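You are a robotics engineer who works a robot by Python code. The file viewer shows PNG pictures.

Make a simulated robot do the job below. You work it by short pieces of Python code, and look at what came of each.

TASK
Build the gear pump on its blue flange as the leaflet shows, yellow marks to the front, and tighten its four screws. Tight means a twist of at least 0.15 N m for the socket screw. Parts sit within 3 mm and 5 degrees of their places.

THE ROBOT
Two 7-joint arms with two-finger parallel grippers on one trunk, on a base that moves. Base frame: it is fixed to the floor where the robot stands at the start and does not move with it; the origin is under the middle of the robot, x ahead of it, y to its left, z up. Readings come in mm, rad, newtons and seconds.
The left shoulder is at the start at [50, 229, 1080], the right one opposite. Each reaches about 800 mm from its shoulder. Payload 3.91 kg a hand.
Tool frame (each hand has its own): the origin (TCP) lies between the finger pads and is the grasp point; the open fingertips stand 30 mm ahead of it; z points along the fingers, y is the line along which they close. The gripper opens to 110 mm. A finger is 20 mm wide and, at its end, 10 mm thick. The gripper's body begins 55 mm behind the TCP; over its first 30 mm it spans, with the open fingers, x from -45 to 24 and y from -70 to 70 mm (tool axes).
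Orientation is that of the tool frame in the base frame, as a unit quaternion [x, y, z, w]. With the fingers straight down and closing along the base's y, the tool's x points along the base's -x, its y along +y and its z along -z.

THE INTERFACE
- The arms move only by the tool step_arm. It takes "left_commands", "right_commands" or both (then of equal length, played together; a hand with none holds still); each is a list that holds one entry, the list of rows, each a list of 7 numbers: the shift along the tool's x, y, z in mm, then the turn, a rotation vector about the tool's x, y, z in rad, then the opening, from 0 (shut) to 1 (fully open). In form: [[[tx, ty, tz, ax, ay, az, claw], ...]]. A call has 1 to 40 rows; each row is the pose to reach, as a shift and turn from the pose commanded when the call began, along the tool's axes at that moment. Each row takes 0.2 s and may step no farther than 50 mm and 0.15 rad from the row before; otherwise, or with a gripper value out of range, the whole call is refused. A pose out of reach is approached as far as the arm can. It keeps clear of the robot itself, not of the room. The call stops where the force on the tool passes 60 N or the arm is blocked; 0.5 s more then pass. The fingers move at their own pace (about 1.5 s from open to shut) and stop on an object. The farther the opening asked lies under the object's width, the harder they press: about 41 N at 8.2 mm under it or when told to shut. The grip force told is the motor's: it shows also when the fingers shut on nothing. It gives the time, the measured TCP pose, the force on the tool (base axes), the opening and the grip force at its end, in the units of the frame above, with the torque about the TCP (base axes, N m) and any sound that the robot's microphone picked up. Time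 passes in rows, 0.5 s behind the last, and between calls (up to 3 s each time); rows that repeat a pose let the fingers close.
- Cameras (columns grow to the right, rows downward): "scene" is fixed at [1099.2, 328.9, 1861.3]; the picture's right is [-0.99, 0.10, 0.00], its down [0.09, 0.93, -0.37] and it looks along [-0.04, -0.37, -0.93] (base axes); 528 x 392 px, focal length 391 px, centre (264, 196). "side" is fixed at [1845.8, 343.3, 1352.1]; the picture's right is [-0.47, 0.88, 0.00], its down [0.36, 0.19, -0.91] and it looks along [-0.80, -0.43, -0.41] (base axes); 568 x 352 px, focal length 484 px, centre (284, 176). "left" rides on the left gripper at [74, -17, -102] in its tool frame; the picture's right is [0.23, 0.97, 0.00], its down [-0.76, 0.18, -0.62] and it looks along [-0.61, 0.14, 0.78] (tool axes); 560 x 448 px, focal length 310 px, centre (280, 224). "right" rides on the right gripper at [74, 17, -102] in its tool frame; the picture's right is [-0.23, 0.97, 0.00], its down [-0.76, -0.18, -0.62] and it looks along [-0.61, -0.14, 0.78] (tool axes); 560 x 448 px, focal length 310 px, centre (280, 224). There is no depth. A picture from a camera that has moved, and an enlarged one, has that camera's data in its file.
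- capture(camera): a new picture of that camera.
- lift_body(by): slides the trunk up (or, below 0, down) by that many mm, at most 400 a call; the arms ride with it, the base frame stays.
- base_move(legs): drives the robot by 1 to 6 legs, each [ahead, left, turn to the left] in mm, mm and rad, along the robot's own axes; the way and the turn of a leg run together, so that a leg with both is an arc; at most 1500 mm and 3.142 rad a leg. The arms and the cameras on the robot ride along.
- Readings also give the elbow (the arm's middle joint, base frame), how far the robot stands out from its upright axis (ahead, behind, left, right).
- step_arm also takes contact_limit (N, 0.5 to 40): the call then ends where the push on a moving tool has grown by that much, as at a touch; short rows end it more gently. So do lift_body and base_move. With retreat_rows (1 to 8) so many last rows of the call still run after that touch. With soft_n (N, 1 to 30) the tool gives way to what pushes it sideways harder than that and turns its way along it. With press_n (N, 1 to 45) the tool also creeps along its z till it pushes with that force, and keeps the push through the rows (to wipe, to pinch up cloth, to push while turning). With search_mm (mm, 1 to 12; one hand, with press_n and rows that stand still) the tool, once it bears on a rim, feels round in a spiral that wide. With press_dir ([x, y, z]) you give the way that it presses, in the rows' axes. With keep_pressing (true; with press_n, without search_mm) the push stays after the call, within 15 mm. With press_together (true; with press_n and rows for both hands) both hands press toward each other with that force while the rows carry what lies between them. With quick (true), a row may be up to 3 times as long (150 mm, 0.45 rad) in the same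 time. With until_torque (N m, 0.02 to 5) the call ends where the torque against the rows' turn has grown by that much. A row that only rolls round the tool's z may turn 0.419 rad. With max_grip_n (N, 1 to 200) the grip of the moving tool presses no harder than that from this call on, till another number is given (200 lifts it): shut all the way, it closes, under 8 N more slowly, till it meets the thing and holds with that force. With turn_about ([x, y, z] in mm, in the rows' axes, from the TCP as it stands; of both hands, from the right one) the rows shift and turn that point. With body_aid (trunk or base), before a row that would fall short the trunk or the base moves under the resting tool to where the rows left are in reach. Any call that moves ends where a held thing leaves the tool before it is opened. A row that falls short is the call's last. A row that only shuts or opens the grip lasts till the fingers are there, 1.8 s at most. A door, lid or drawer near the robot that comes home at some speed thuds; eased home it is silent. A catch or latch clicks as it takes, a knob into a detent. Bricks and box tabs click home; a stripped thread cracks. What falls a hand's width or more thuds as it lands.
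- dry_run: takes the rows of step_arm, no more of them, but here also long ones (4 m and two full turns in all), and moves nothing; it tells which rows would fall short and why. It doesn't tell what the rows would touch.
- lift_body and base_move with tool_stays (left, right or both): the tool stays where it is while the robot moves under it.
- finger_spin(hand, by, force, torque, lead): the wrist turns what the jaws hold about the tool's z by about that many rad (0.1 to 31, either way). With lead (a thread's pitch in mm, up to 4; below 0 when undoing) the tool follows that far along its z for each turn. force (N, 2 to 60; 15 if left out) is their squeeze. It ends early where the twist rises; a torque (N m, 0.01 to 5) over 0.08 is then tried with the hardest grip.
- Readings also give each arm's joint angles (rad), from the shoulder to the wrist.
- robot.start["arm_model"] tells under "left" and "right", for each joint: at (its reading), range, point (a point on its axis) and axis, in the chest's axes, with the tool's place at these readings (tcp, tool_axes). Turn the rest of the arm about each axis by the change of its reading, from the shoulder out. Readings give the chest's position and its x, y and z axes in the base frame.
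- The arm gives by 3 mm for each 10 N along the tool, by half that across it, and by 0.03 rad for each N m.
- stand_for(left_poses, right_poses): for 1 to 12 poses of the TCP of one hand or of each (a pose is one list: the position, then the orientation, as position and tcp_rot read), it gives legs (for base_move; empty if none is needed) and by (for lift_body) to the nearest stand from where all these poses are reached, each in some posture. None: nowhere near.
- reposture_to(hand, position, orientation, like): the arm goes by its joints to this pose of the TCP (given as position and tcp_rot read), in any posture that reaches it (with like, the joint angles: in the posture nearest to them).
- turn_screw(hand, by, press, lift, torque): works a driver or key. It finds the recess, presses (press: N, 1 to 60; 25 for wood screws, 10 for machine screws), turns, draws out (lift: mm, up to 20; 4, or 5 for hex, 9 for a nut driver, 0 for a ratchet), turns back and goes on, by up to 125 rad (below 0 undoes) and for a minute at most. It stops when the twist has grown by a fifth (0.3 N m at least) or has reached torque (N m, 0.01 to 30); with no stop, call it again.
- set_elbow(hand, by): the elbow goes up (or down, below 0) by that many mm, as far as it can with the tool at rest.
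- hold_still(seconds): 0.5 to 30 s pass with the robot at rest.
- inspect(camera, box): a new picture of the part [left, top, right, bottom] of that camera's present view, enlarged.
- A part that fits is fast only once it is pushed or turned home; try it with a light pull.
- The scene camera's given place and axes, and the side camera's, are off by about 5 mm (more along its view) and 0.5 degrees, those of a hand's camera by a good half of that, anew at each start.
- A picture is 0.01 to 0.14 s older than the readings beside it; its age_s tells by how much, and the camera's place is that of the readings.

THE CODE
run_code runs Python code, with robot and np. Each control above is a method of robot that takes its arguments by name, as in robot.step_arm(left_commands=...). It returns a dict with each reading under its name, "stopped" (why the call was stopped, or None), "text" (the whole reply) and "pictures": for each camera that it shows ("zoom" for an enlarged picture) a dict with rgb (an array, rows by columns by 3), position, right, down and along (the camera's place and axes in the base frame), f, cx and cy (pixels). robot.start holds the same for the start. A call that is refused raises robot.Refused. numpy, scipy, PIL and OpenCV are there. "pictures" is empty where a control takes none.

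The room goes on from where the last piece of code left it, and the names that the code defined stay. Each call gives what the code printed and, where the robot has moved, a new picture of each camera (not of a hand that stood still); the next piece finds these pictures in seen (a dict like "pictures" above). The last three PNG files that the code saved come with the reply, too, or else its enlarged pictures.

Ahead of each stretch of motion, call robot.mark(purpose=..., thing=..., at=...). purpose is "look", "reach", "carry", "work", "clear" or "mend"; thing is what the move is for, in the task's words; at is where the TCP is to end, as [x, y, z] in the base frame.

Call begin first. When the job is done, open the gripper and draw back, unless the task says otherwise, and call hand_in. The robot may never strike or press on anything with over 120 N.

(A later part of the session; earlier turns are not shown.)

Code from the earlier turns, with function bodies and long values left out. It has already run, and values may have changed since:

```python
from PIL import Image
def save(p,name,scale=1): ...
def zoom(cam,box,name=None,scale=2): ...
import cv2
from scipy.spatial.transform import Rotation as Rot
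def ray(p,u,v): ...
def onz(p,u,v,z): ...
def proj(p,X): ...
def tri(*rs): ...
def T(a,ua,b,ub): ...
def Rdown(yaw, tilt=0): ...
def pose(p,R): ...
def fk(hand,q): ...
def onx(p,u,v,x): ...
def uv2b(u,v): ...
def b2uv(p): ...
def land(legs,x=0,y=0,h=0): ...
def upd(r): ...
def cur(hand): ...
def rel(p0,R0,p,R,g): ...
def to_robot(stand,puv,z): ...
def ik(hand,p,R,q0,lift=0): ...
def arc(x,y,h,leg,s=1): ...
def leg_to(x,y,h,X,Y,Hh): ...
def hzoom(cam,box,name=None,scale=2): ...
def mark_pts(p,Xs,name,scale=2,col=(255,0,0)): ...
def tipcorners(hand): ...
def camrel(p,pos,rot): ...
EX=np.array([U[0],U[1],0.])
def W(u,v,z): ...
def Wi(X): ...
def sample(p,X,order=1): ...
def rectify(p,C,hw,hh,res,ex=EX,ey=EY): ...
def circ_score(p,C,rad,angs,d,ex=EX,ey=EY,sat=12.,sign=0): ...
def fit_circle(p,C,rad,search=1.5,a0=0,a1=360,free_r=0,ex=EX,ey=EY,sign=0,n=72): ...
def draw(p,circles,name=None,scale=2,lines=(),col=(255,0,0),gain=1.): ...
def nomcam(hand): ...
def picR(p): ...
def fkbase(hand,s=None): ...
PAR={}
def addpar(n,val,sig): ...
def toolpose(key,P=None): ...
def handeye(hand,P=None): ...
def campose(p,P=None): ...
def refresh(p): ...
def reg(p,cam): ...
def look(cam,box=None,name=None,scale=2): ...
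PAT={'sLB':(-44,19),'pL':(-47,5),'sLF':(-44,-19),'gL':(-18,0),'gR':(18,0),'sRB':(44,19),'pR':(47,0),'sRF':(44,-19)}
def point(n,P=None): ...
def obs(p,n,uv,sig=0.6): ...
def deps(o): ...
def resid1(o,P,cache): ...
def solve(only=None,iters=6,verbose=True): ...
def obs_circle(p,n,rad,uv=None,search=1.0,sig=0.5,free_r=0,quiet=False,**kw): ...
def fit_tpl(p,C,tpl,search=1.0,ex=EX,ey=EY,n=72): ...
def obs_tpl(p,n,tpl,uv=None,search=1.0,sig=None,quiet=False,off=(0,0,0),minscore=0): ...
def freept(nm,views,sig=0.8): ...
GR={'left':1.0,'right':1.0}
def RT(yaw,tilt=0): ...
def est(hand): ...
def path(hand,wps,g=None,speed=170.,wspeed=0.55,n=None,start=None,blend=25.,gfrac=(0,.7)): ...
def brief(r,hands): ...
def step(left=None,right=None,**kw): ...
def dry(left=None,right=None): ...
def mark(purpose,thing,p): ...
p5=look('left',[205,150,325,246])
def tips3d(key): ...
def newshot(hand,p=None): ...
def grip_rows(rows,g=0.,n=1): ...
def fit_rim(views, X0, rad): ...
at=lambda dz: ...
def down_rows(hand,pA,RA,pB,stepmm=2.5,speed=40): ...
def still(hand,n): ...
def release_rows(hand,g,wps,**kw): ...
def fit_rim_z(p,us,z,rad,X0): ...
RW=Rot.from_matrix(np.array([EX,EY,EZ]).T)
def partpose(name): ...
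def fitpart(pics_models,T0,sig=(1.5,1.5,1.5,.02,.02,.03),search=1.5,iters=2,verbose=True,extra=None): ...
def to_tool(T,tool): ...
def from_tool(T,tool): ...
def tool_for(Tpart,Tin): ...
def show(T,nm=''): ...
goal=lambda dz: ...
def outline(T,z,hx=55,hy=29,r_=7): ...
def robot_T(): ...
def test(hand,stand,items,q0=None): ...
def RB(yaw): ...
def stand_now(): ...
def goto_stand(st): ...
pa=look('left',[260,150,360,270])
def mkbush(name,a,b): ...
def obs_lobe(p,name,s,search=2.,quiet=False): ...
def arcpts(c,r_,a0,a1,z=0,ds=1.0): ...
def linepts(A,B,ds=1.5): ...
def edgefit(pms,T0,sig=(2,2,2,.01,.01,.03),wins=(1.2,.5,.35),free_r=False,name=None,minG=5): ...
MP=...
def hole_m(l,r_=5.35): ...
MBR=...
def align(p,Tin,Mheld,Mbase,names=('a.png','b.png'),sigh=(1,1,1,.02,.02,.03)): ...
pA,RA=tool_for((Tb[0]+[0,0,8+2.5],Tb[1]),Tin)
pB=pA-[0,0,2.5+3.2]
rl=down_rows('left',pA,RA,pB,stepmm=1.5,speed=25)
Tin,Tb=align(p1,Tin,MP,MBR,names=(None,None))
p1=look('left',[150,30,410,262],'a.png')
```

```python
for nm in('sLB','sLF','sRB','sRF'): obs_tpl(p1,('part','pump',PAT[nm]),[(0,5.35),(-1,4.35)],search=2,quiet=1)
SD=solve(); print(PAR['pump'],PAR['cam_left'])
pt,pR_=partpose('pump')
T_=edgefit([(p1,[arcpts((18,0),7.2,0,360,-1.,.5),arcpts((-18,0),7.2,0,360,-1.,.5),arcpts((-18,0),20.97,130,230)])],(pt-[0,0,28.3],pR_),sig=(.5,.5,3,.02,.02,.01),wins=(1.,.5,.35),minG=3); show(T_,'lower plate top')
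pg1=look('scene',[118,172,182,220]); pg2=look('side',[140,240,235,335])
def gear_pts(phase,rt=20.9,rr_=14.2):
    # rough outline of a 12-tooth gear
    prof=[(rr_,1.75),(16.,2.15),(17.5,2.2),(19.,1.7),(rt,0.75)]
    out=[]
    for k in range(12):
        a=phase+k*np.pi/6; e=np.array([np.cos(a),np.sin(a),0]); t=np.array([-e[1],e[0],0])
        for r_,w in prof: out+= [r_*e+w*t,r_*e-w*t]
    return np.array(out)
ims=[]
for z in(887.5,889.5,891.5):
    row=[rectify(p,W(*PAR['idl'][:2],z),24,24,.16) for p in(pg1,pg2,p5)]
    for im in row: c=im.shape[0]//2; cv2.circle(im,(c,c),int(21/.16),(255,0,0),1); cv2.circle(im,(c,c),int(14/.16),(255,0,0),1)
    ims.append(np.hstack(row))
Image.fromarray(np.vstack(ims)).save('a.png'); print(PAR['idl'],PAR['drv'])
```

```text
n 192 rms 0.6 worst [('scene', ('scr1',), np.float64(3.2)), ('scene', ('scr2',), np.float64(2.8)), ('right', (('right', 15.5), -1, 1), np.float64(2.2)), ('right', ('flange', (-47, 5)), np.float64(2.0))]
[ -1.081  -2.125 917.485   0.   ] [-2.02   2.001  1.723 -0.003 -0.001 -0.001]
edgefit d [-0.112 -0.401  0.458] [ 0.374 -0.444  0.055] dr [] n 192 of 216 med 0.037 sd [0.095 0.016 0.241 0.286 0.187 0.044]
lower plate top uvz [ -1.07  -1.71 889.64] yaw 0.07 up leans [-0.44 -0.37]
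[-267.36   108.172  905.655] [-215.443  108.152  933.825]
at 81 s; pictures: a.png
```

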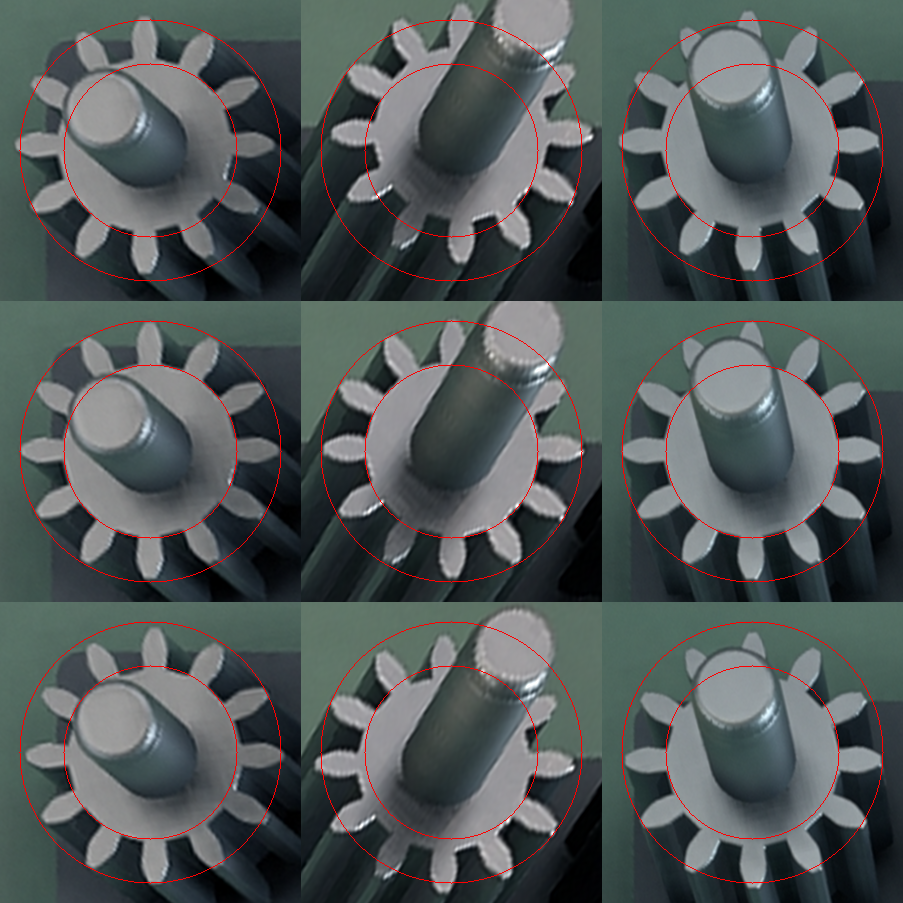

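```python
def gear_model(prof=((14.2,1.45),(15.5,1.8),(17.,2.05),(18.3,1.85),(19.5,1.35),(20.4,.8)),rr_=13.75,teeth=range(12),z=0):
    P=[];N=[]
    rs=np.array([p[0] for p in prof]);ws=np.array([p[1] for p in prof]); r_=np.arange(14.6,20.3,.6); w=np.interp(r_,rs,ws); dw=(np.interp(r_+.3,rs,ws)-np.interp(r_-.3,rs,ws))/.6
    for k in teeth:
        a=k*np.pi/6; e=np.array([np.cos(a),np.sin(a),0]); t=np.array([-e[1],e[0],0])
        for s in(1,-1):
            for ri,wi,di in zip(r_,w,dw): P.append(ri*e+s*wi*t+[0,0,z]); n=s*t-di*e; N.append(n/np.linalg.norm(n))
        for o in(-.3,.3): P.append(20.7*e+o*t+[0,0,z]);N.append(e)
        for da in(11,15,19): b=a+np.radians(da); e2=np.array([np.cos(b),np.sin(b),0]); P.append(rr_*e2+[0,0,z]);N.append(e2)
    return np.array(P),np.array(N)
MG=[gear_model()]
def phase_scan(p,C,R=RW,model=None,d=.3):
    P,N=model or MG[0]; sc=[]; angs=np.arange(-15,15,.25)
    for a in angs:
        Ra=R*Rot.from_euler('z',a,degrees=True); Pw=C+Ra.apply(P); Nw=Ra.apply(N)
        sc.append(np.log1p(np.linalg.norm(sample(p,Pw+d*Nw)-sample(p,Pw-d*Nw),axis=-1)/5).mean())
    return angs[np.argmax(sc)],round(max(sc),2),round(min(sc),2)
GZ=889.7
for n in('idl','drv'): print(n,[phase_scan(p,W(*PAR[n][:2],GZ)) for p in(pg1,pg2,p5,pa)])
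Ti=edgefit([(p5,MG),(pg1,MG),(pg2,MG)],(W(*PAR['idl'][:2],GZ),RW),wins=(.7,.4,.3),name='a.png'); show(Ti)
row=[np.clip(rectify(p,W(*PAR['drv'][:2],GZ),24,24,.13)*2.5,0,255).astype(np.uint8) for p in(pg1,pg2,p5)]
Image.fromarray(np.hstack(row)).save('b.png')
```

```text
idl [(np.float64(0.0), np.float32(3.15), np.float32(0.83)), (np.float64(0.0), np.float32(2.9), np.float32(0.88)), (np.float64(0.0), np.float32(2.98), np.float32(0.76)), (np.float64(-0.25), np.float32(2.44), np.float32(0.69))]
drv [(np.float64(0.0), np.float32(1.55), np.float32(0.57)), (np.float64(0.25), np.float32(1.98), np.float32(0.6)), (np.float64(0.0), np.float32(1.97), np.float32(0.54)), (np.float64(0.25), np.float32(1.34), np.float32(0.56))]
edgefit d [ 0.087 -0.083  0.053] [-0.244  0.074  0.052] dr [] n 359 of 900 med 0.079 sd [0.014 0.023 0.032 0.092 0.095 0.049]
 uvz [-267.47  108.23  889.75] yaw 0.05 up leans [0.07 0.24]
at 81 s; pictures: a.png, b.png
```

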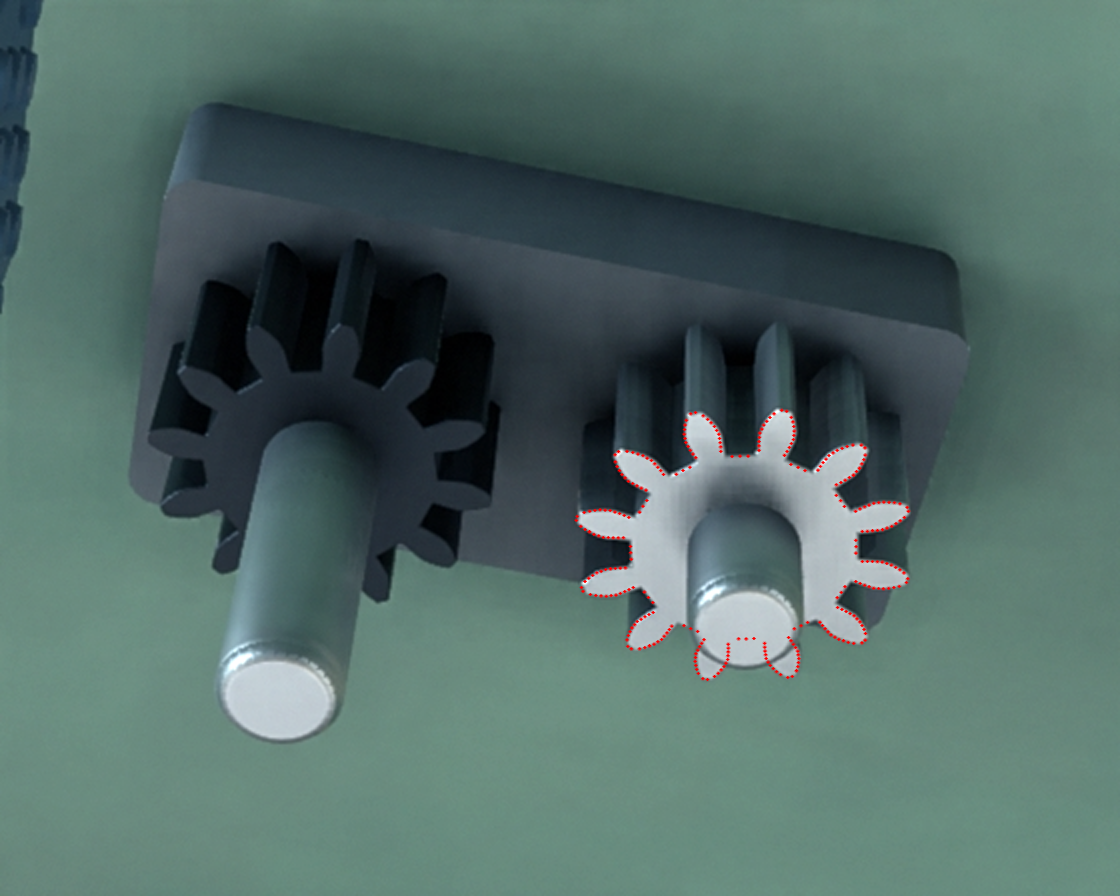

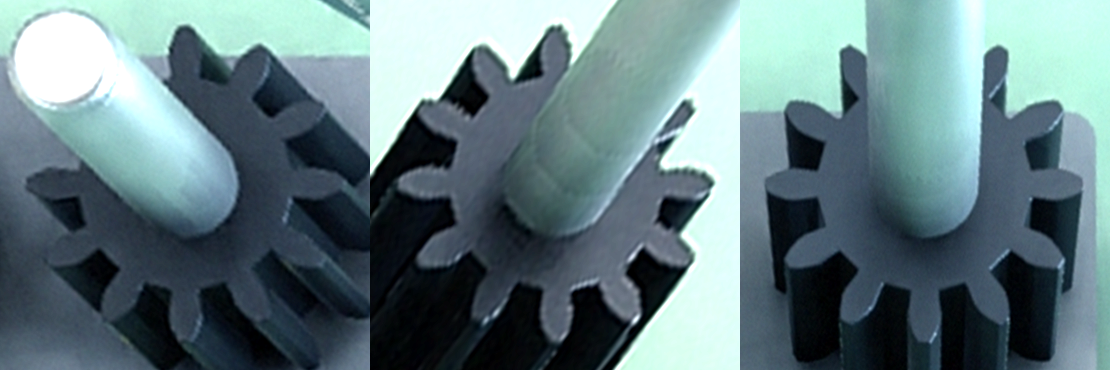

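```python
tp,tR=est('left'); u,v,z=PAR['drv']; tgt=W(u,v,936)
rl=path('left',[(tp+[0,0,34],RT(90)),(tgt+[0,0,48],RT(90)),(tgt,RT(90))],g=34/110,speed=140,blend=20,gfrac=(.2,.7))
if dry(left=rl):
    mark('reach','drive gear',tgt); r=step(left=rl)
    p1=look('left',[190,90,380,242],'a.png'); ps=look('scene',[190,210,270,275],'b.png')
    Td=edgefit([(p1,MG)],(W(u,v,GZ),RW),sig=(2,2,2,.005,.005,.01),wins=(1.6,.8,.4,.3),name='c.png',minG=3); show(Td); print(to_tool(Td,est('left'))[0])
```

```text
dry: every row is in reach
t 84.6 stopped: None
left uvz [-215.53  109.16  937.61] yaw 89.72 lean [-0.15 -0.24] w 33.7 grip 0.0 F [-0.1  0.9 -0.5] T [0.0, -0.02, 0.0] q [1.449, 1.747, -1.311, 2.309, -1.457, 1.662, -0.152]
  >> left joints allow a turn about the tool's z of: [2.793, -3.142]
edgefit d [-0.099  0.053 -0.056] [ 0.168 -0.497 -0.089] dr [] n 202 of 300 med 0.07 sd [0.108 0.018 0.218 0.173 0.213 0.07 ]
 uvz [-215.33  108.13  889.64] yaw -0.09 up leans [-0.5  -0.17]
[ 0.418  0.766 47.86 ]
at 85 s; pictures: scene, left, side, a.png, b.png, c.png
```

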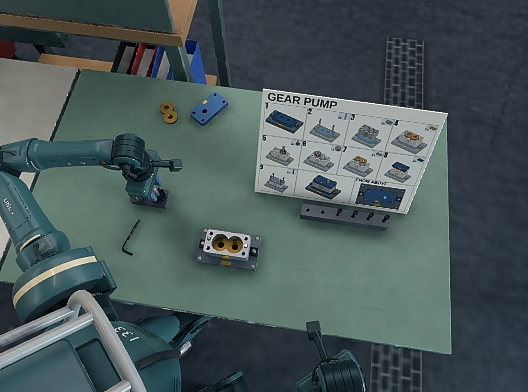

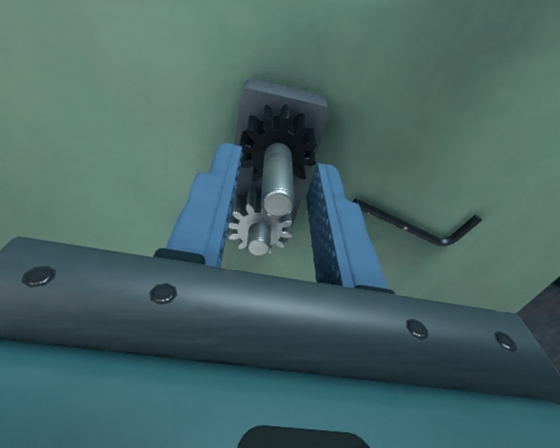

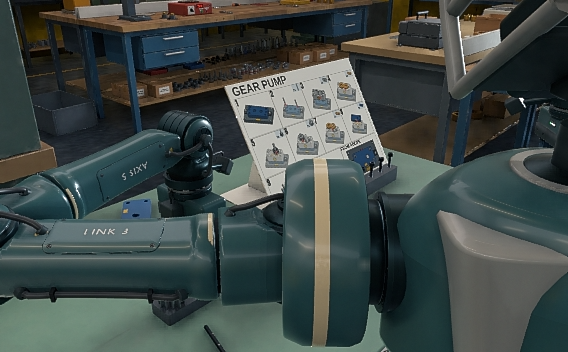

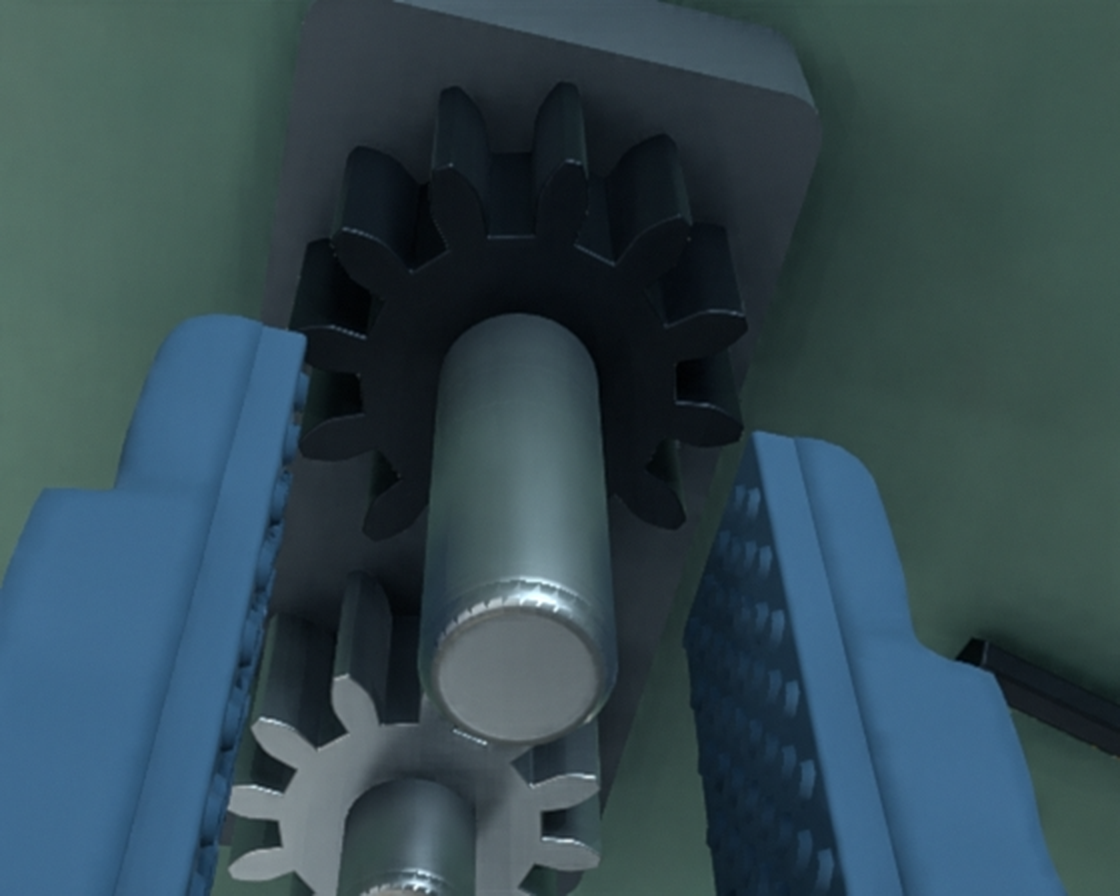

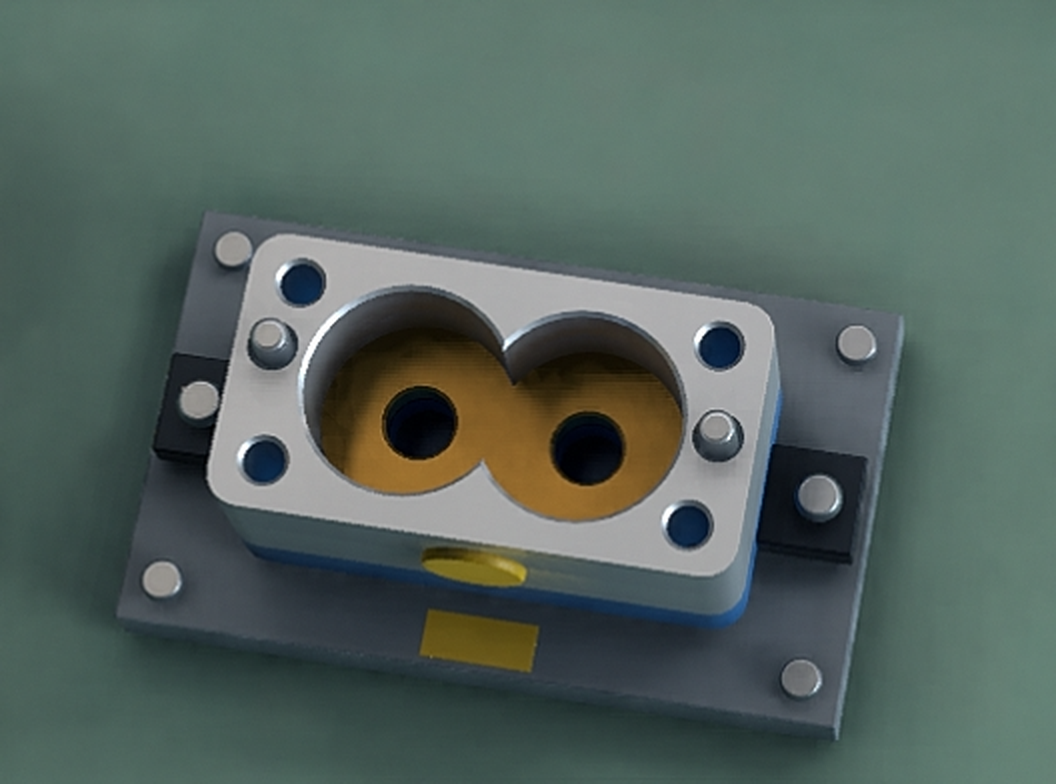

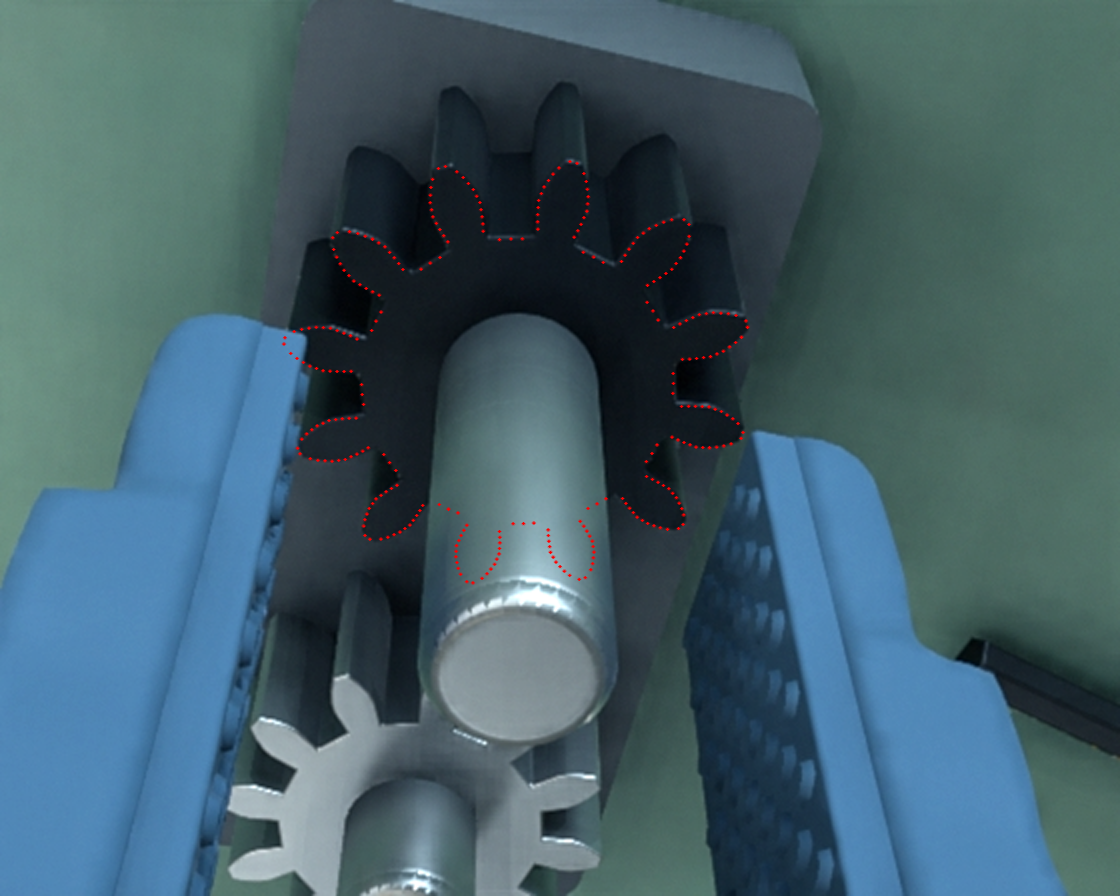

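```python
MD=[gear_model(teeth=[-4,-3,-2,-1,0,1,2,3,4]),arcpts((0,0),5.6,0,360,44.05,.5)]
Td=edgefit([(p1,MD)],Td,sig=(1,1,1,.01,.01,.01),wins=(.6,.4,.3),free_r=True,minG=3); show(Td)
g=GR['left']; mark('reach','drive gear',est('left')[0]); r=step(left=[[.3,.7,0,0,0,0,g],[.3,.7,0,0,0,0,0.]])
p1=look('left',[190,90,380,242]); tool=est('left')
Td=edgefit([(p1,MD)],Td,sig=(1,1,1,.01,.01,.02),wins=(1.,.5,.3),minG=3,name='a.png'); Tin=to_tool(Td,tool); show(Td); print(Tin[0],np.degrees((Tin[1]*Rot.from_euler('x',np.pi)).as_rotvec()))
pt,pR_=partpose('pump'); gR=point(('part','pump',PAT['gR']))
pH,RH=tool_for((gR+[0,0,38+9],pR_),Tin); print(Wi(pH))
tp,tR=tool
rl=path('left',[(tp+[0,0,50],tR),(tp+(pH-tp)*[.45,.45,0]+[0,0,pH[2]-tp[2]+10],RH),(pH+[0,0,12],RH),(pH,RH)],speed=130,blend=20)
dry(left=rl)
```

```text
edgefit d [ 0.52   0.016 -1.33 ] [-0.066 -0.192  0.115] dr [ 0.2   -0.079] n 234 of 295 med 0.048 sd [0.112 0.02  0.223 0.043 0.069 0.053]
 uvz [-215.83  107.98  888.31] yaw 0.03 up leans [-0.69 -0.1 ]
t 85.4 stopped: None
left uvz [-215.73  107.53  937.1 ] yaw 89.77 lean [-0.22 -0.26] w 13.4 grip 40.6 F [-0.1 -0.5  0.8] T [-0.02, 0.0, -0.02] q [1.447, 1.749, -1.311, 2.313, -1.457, 1.662, -0.148]
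  >> left joints allow a turn about the tool's z of: [2.793, -3.142]
edgefit d [-0.645  0.37   2.153] [-0.037  1.466 -0.604] dr [] n 179 of 295 med 0.066 sd [0.085 0.03  0.183 0.058 0.077 0.093]
 uvz [-215.12  107.78  890.47] yaw -0.58 up leans [ 0.78 -0.07]
[ 0.706 -0.438 46.544] [ 0.268 -0.626  0.405]
[  15.706   -2.347 1011.02 ]
dry: every row is in reach
at 85 s; pictures: scene, left, side, a.png
```

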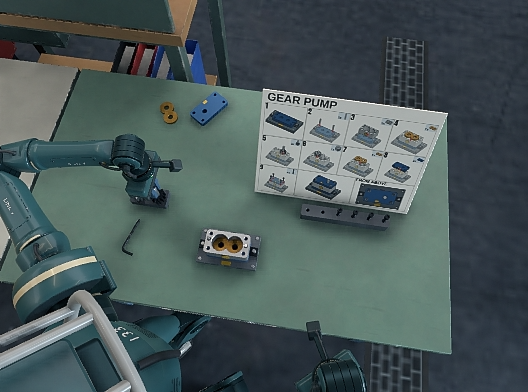

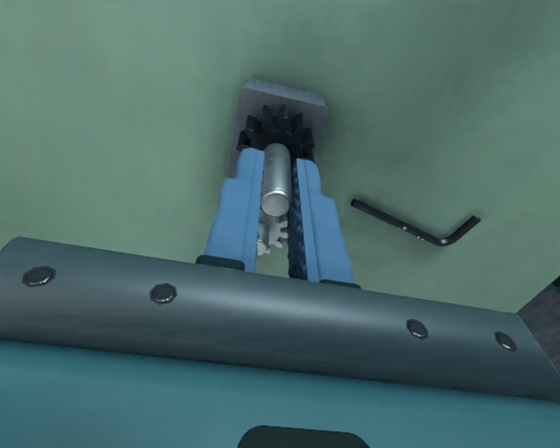

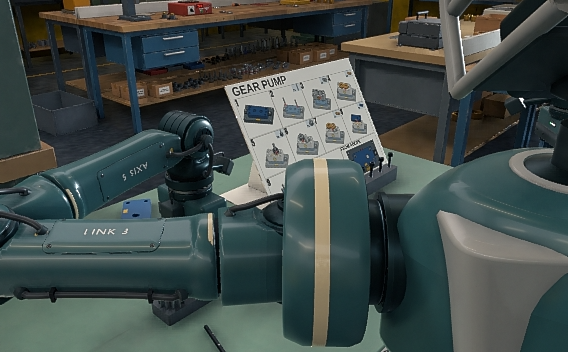

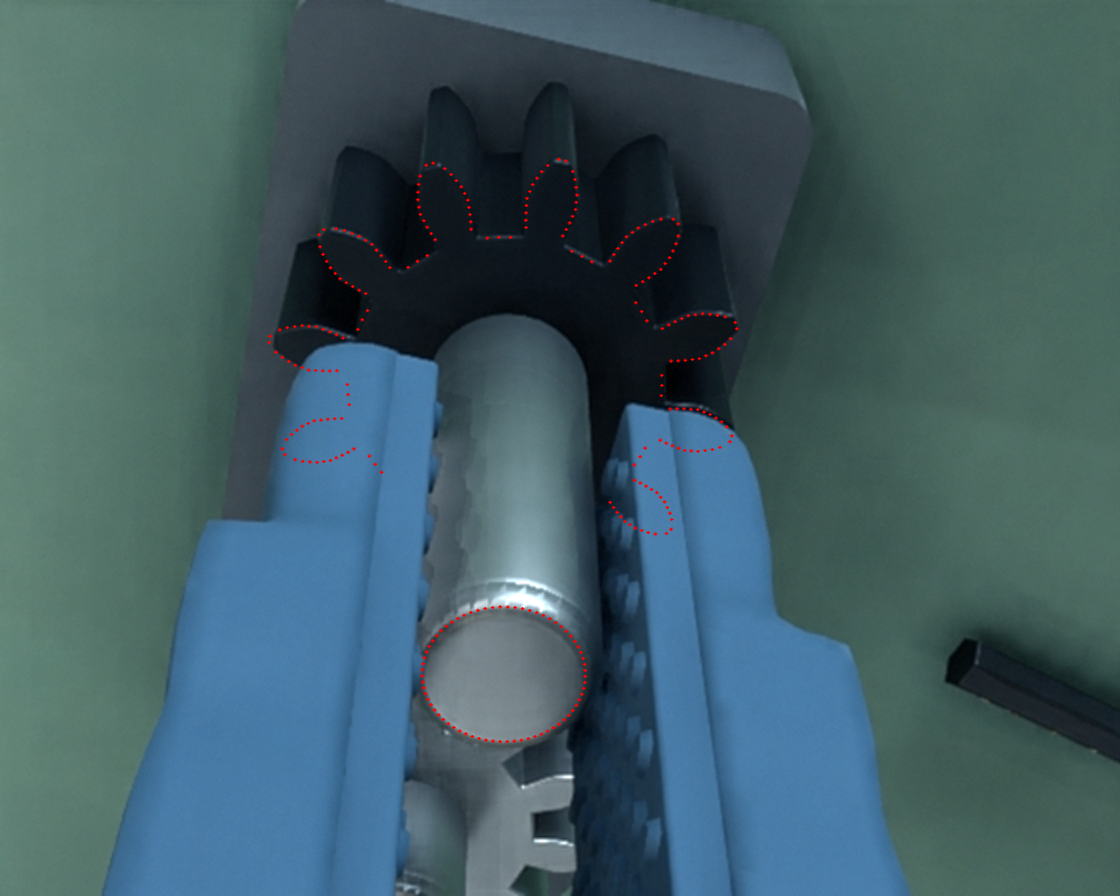

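```python
MD=[gear_model(teeth=[-2,-1,0,1,2]),arcpts((0,0),5.55,0,360,44.05,.5)]
Td=edgefit([(p1,MD)],(W(-215.4,108.0,GZ),RW),sig=(1,1,.03,.003,.001,.02),wins=(.8,.5,.3),minG=3); Tin=to_tool(Td,tool); show(Td); print(Tin[0],np.degrees((Tin[1]*Rot.from_euler('x',np.pi)).as_rotvec()))
pH,RH=tool_for((gR+[0,0,38+9],pR_),Tin); print(Wi(pH))
rl=path('left',[(tp+[0,0,50],tR),(tp+(pH-tp)*[.45,.45,0]+[0,0,pH[2]-tp[2]+10],RH),(pH+[0,0,12],RH),(pH,RH)],speed=130,blend=20)
if dry(left=rl):
    mark('carry','drive gear',pH); r=step(left=rl)
    p1=look('left',[170,50,400,234],'a.png'); ps=look('scene',[200,205,280,270],'b.png')
```

```text
edgefit d [ 0.189  0.394 -0.002] [-0.006  0.305 -0.12 ] dr [] n 136 of 194 med 0.044 sd [0.03  0.033 0.03  0.06  0.06  0.11 ]
 uvz [-215.48  107.57  889.7 ] yaw -0.12 up leans [0.3  0.01]
[ 0.341 -0.228 47.314] [ 0.194 -0.153 -0.05 ]
[  16.452   -2.187 1011.798]
dry: every row is in reach
t 88.8 stopped: None
left uvz [  19.35   -1.67 1012.94] yaw 90.30 lean [ 0.32 -0.14] w 13.3 grip 41.8 F [-0.6  0.9 -3. ] T [0.0, -0.03, 0.03] q [1.787, 0.778, -1.436, 2.025, -1.304, 1.752, 0.571]
  >> left joints allow a turn about the tool's z of: [3.491, -2.443]
at 89 s; pictures: scene, left, side, a.png, b.png
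```

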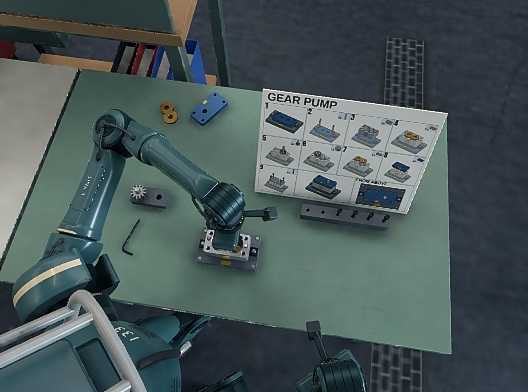

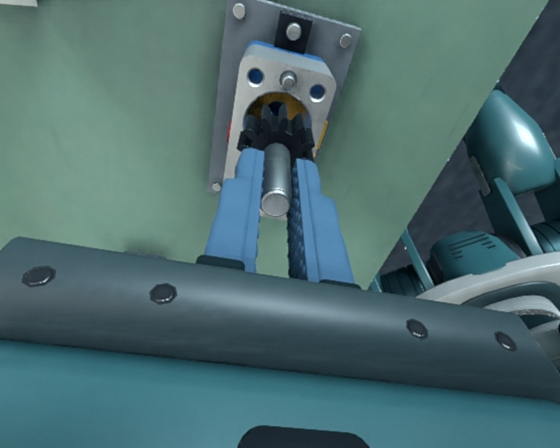

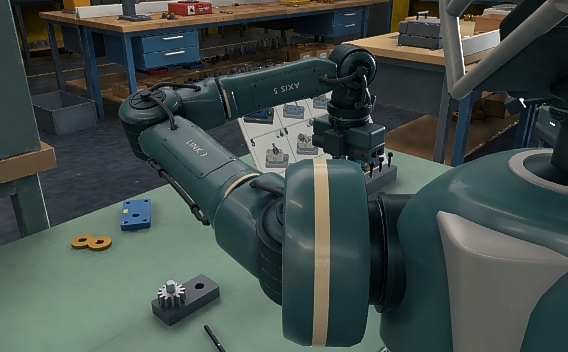

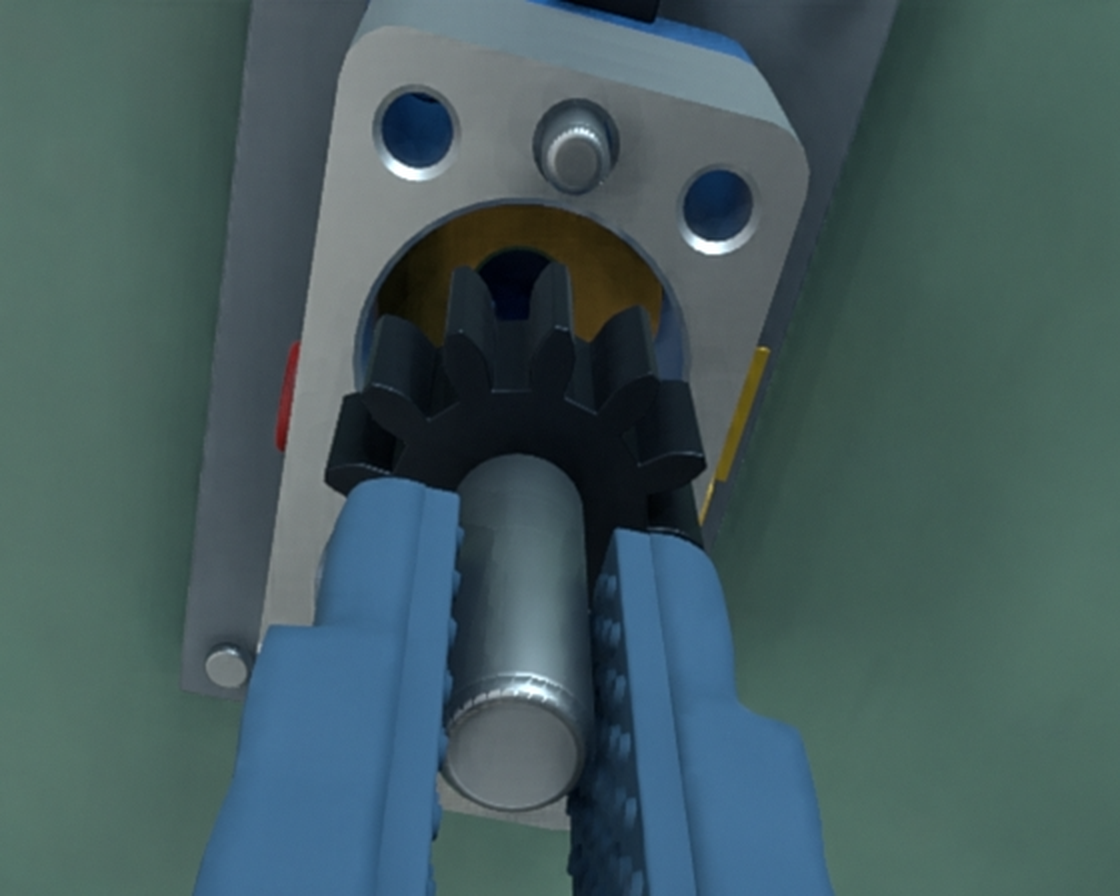

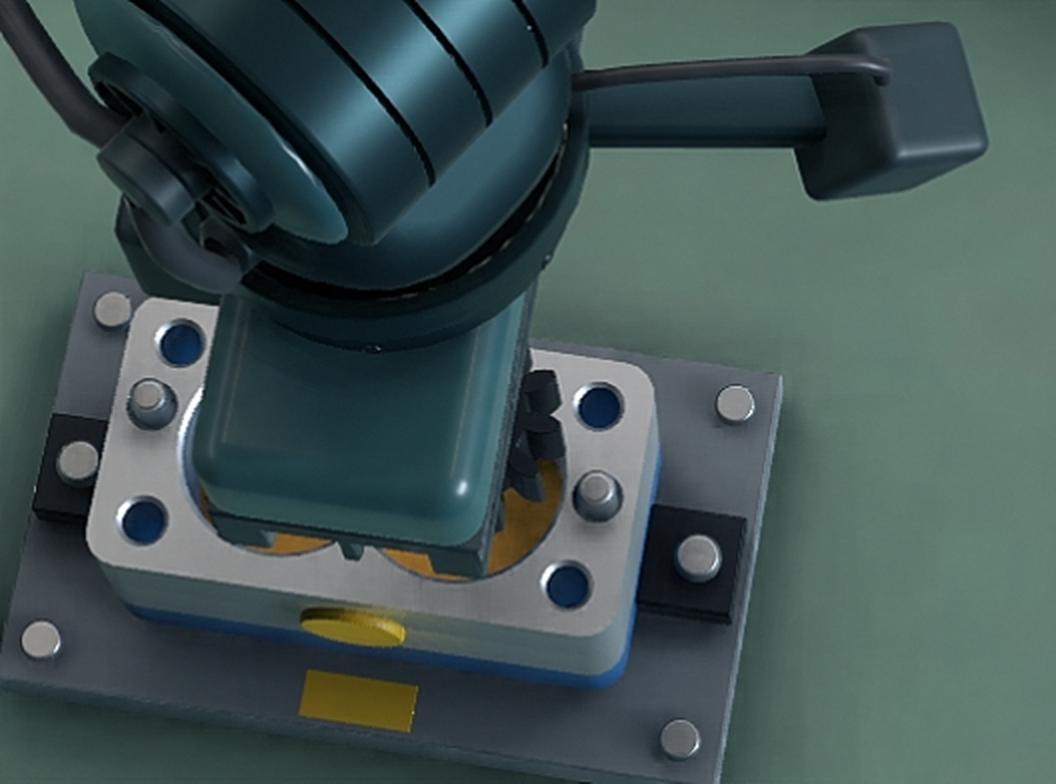

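```python
MBR2=hole_m(PAT['sRB'])+hole_m(PAT['sRF'])+[arcpts(PAT['pR'],5.3,-90,90,ds=.5),arcpts(PAT['gR'],22.35,-45,45),linepts((25,-29,0),(47,-29,0)),linepts((47,29,0),(15,29,0)),linepts((55,-22,0),(55,22,0))]
Tin,Tb=align(p1,Tin,MD,MBR2,names=(None,'b.png'),sigh=(.5,.5,.05,.003,.01,.02)); print(Tin[0],np.degrees((Tin[1]*Rot.from_euler('x',np.pi)).as_rotvec()))
gpos=lambda Tb,s,z:(Tb[0]+Tb[1].apply([18*s,0,0])+[0,0,z])
pA,RA=tool_for((gpos(Tb,1,20+4),pR_),Tin)
rl=path('left',[(pA+[0,0,8],RA),(pA,RA)],speed=45)
mark('carry','drive gear',pA); r=step(left=rl)
p1=look('left',[170,50,400,234],'a.png')
Tin,Tb=align(p1,Tin,MD,MBR2,names=(None,None),sigh=(.5,.5,.05,.003,.01,.02))
```

```text
edgefit d [ 0.084  0.247 -0.016] [-0.54  -0.024  0.258] dr [] n 146 of 194 med 0.068 sd [0.035 0.058 0.054 0.092 0.068 0.152]
edgefit d [-0.3    0.476  0.519] [0.017 0.095 0.013] dr [] n 352 of 374 med 0.042 sd [0.023 0.024 0.155 0.101 0.194 0.034]
held in body frame [20.416  0.963 47.408] [-0.475 -0.308  0.63 ]
body uvz [ -0.67  -2.51 918.  ] yaw 0.03 up leans [ 0.09 -0.02]
[ 0.319  0.033 47.33 ] [-0.345 -0.128 -0.309]
t 90.1 stopped: None
left uvz [ 14.12  -2.59 989.27] yaw 89.51 lean [0.2  0.49] w 13.3 grip 40.4 F [ 0.5  0.  -2.4] T [0.01, 0.02, -0.02] q [1.745, 0.798, -1.459, 2.073, -1.358, 1.719, 0.574]
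  >> left joints allow a turn about the tool's z of: [3.491, -2.443]
edgefit d [-0.05  -0.131 -0.012] [ 0.303 -0.075 -0.14 ] dr [] n 141 of 194 med 0.073 sd [0.036 0.046 0.052 0.076 0.068 0.13 ]
edgefit d [-0.073 -0.441  0.425] [0.026 0.05  0.011] dr [] n 369 of 374 med 0.035 sd [0.019 0.022 0.11  0.1   0.127 0.032]
held in body frame [15.652 -0.428 23.984] [ 0.385 -0.222 -0.327]
body uvz [ -1.12  -1.68 917.91] yaw 0.03 up leans [ 0.05 -0.03]
at 90 s; pictures: scene, left, side, b.png, a.png
```

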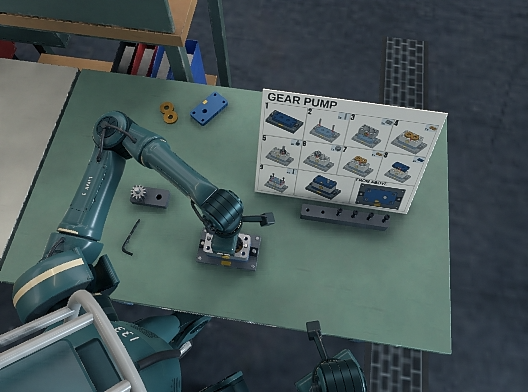

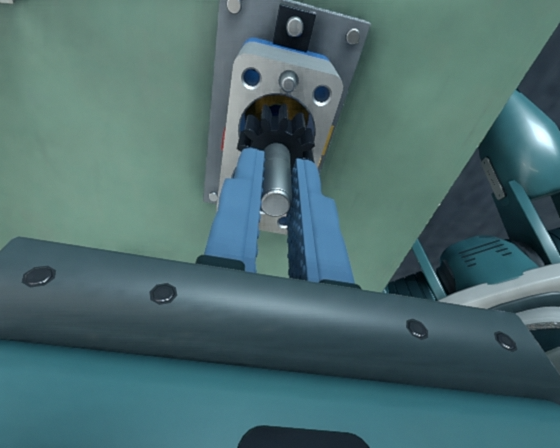

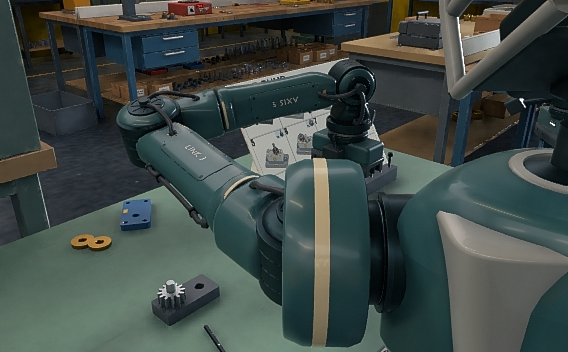

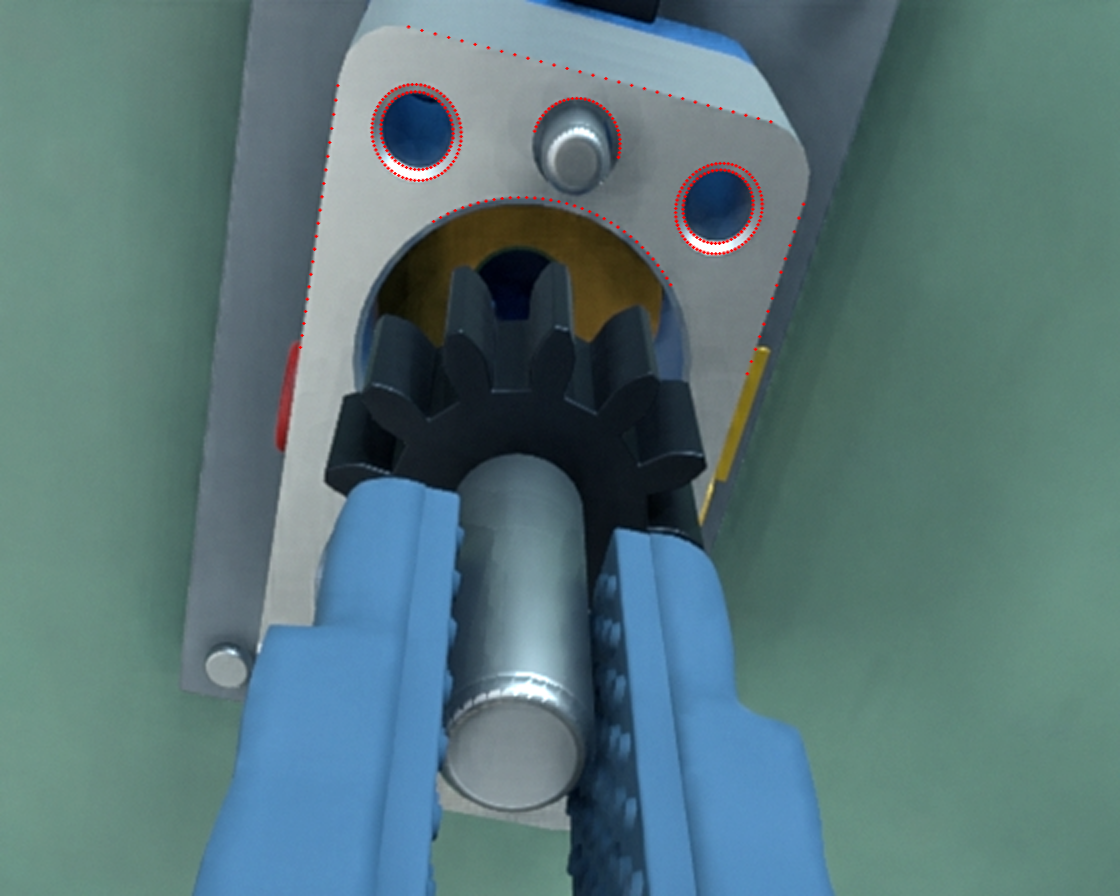

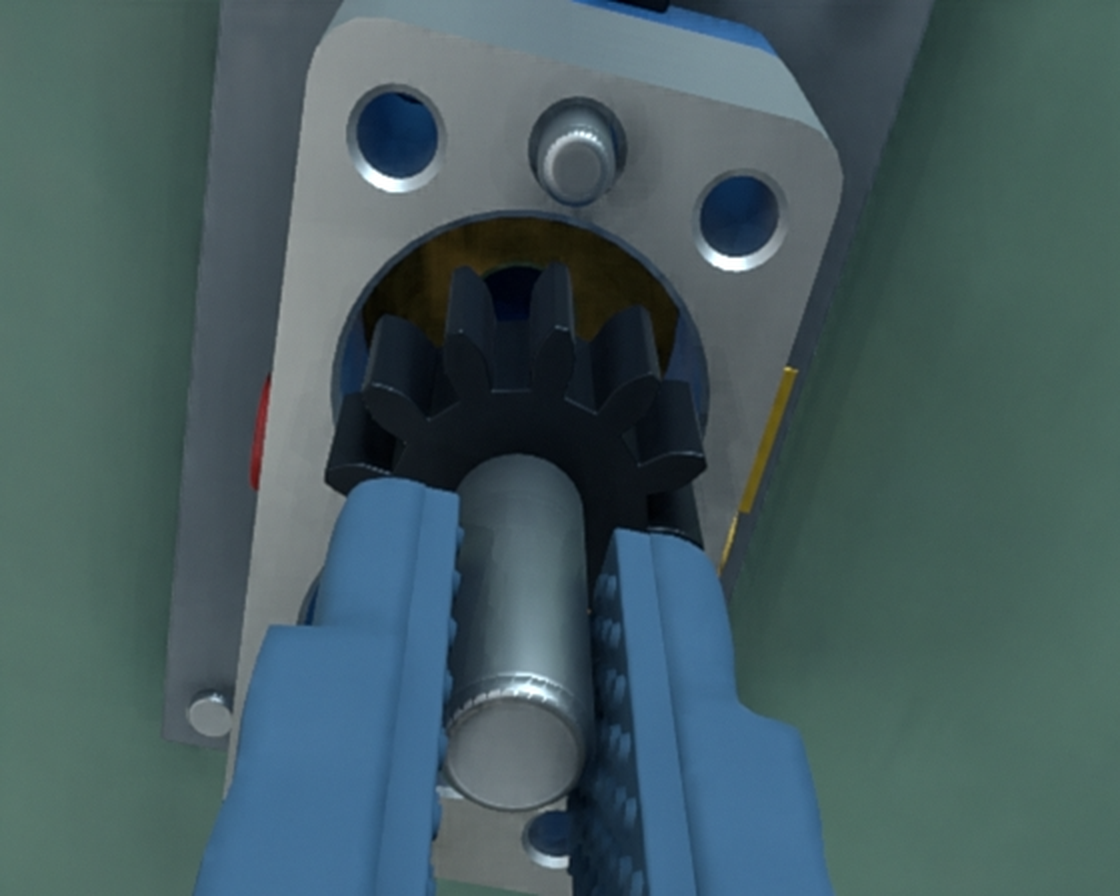

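```python
tp,tR=est('left')
pA,RA=tool_for((gpos(Tb,1,20+2.2),pR_),Tin); pA=pA-EX*0.2; pB=pA-[0,0,2.2+28+3.5]
rl=path('left',[(pA,RA)],n=3); rl+=[rl[-1]]
rl+=[rel(tp,tR,pA+(pB-pA)*(i+1)/12,RA,0.) for i in range(12)]
mark('carry','drive gear',pB+[0,0,3.5]); r=step(left=rl,contact_limit=9)
p1=look('left',[170,50,400,234],'a.png')
Tin,Tb=align(p1,Tin,MD,MBR2,names=(None,None),sigh=(.5,.5,.05,.003,.01,.02))
```

```text
t 93.6 stopped: None
left uvz [ 16.5   -1.65 956.3 ] yaw 89.74 lean [-0.2  0.1] w 13.3 grip 40.9 F [-4.1 -0.   6.5] T [0.08, -0.15, -0.01] q [1.677, 0.799, -1.497, 2.08, -1.431, 1.67, 0.569]
  >> left joints allow a turn about the tool's z of: [3.491, -2.443]
edgefit d [-0.298  0.095 -0.004] [-0.08  -0.427 -0.08 ] dr [] n 115 of 194 med 0.073 sd [0.042 0.048 0.05  0.072 0.083 0.156]
edgefit d [ 0.162 -0.04   0.394] [ 0.028  0.028 -0.005] dr [] n 357 of 374 med 0.032 sd [0.021 0.023 0.09  0.089 0.107 0.035]
held in body frame [18.249  0.633 -8.965] [-0.052 -0.223 -0.162]
body uvz [ -1.25  -2.13 917.88] yaw 0.01 up leans [ 0.03 -0.03]
at 94 s; pictures: scene, left, side, a.png
```

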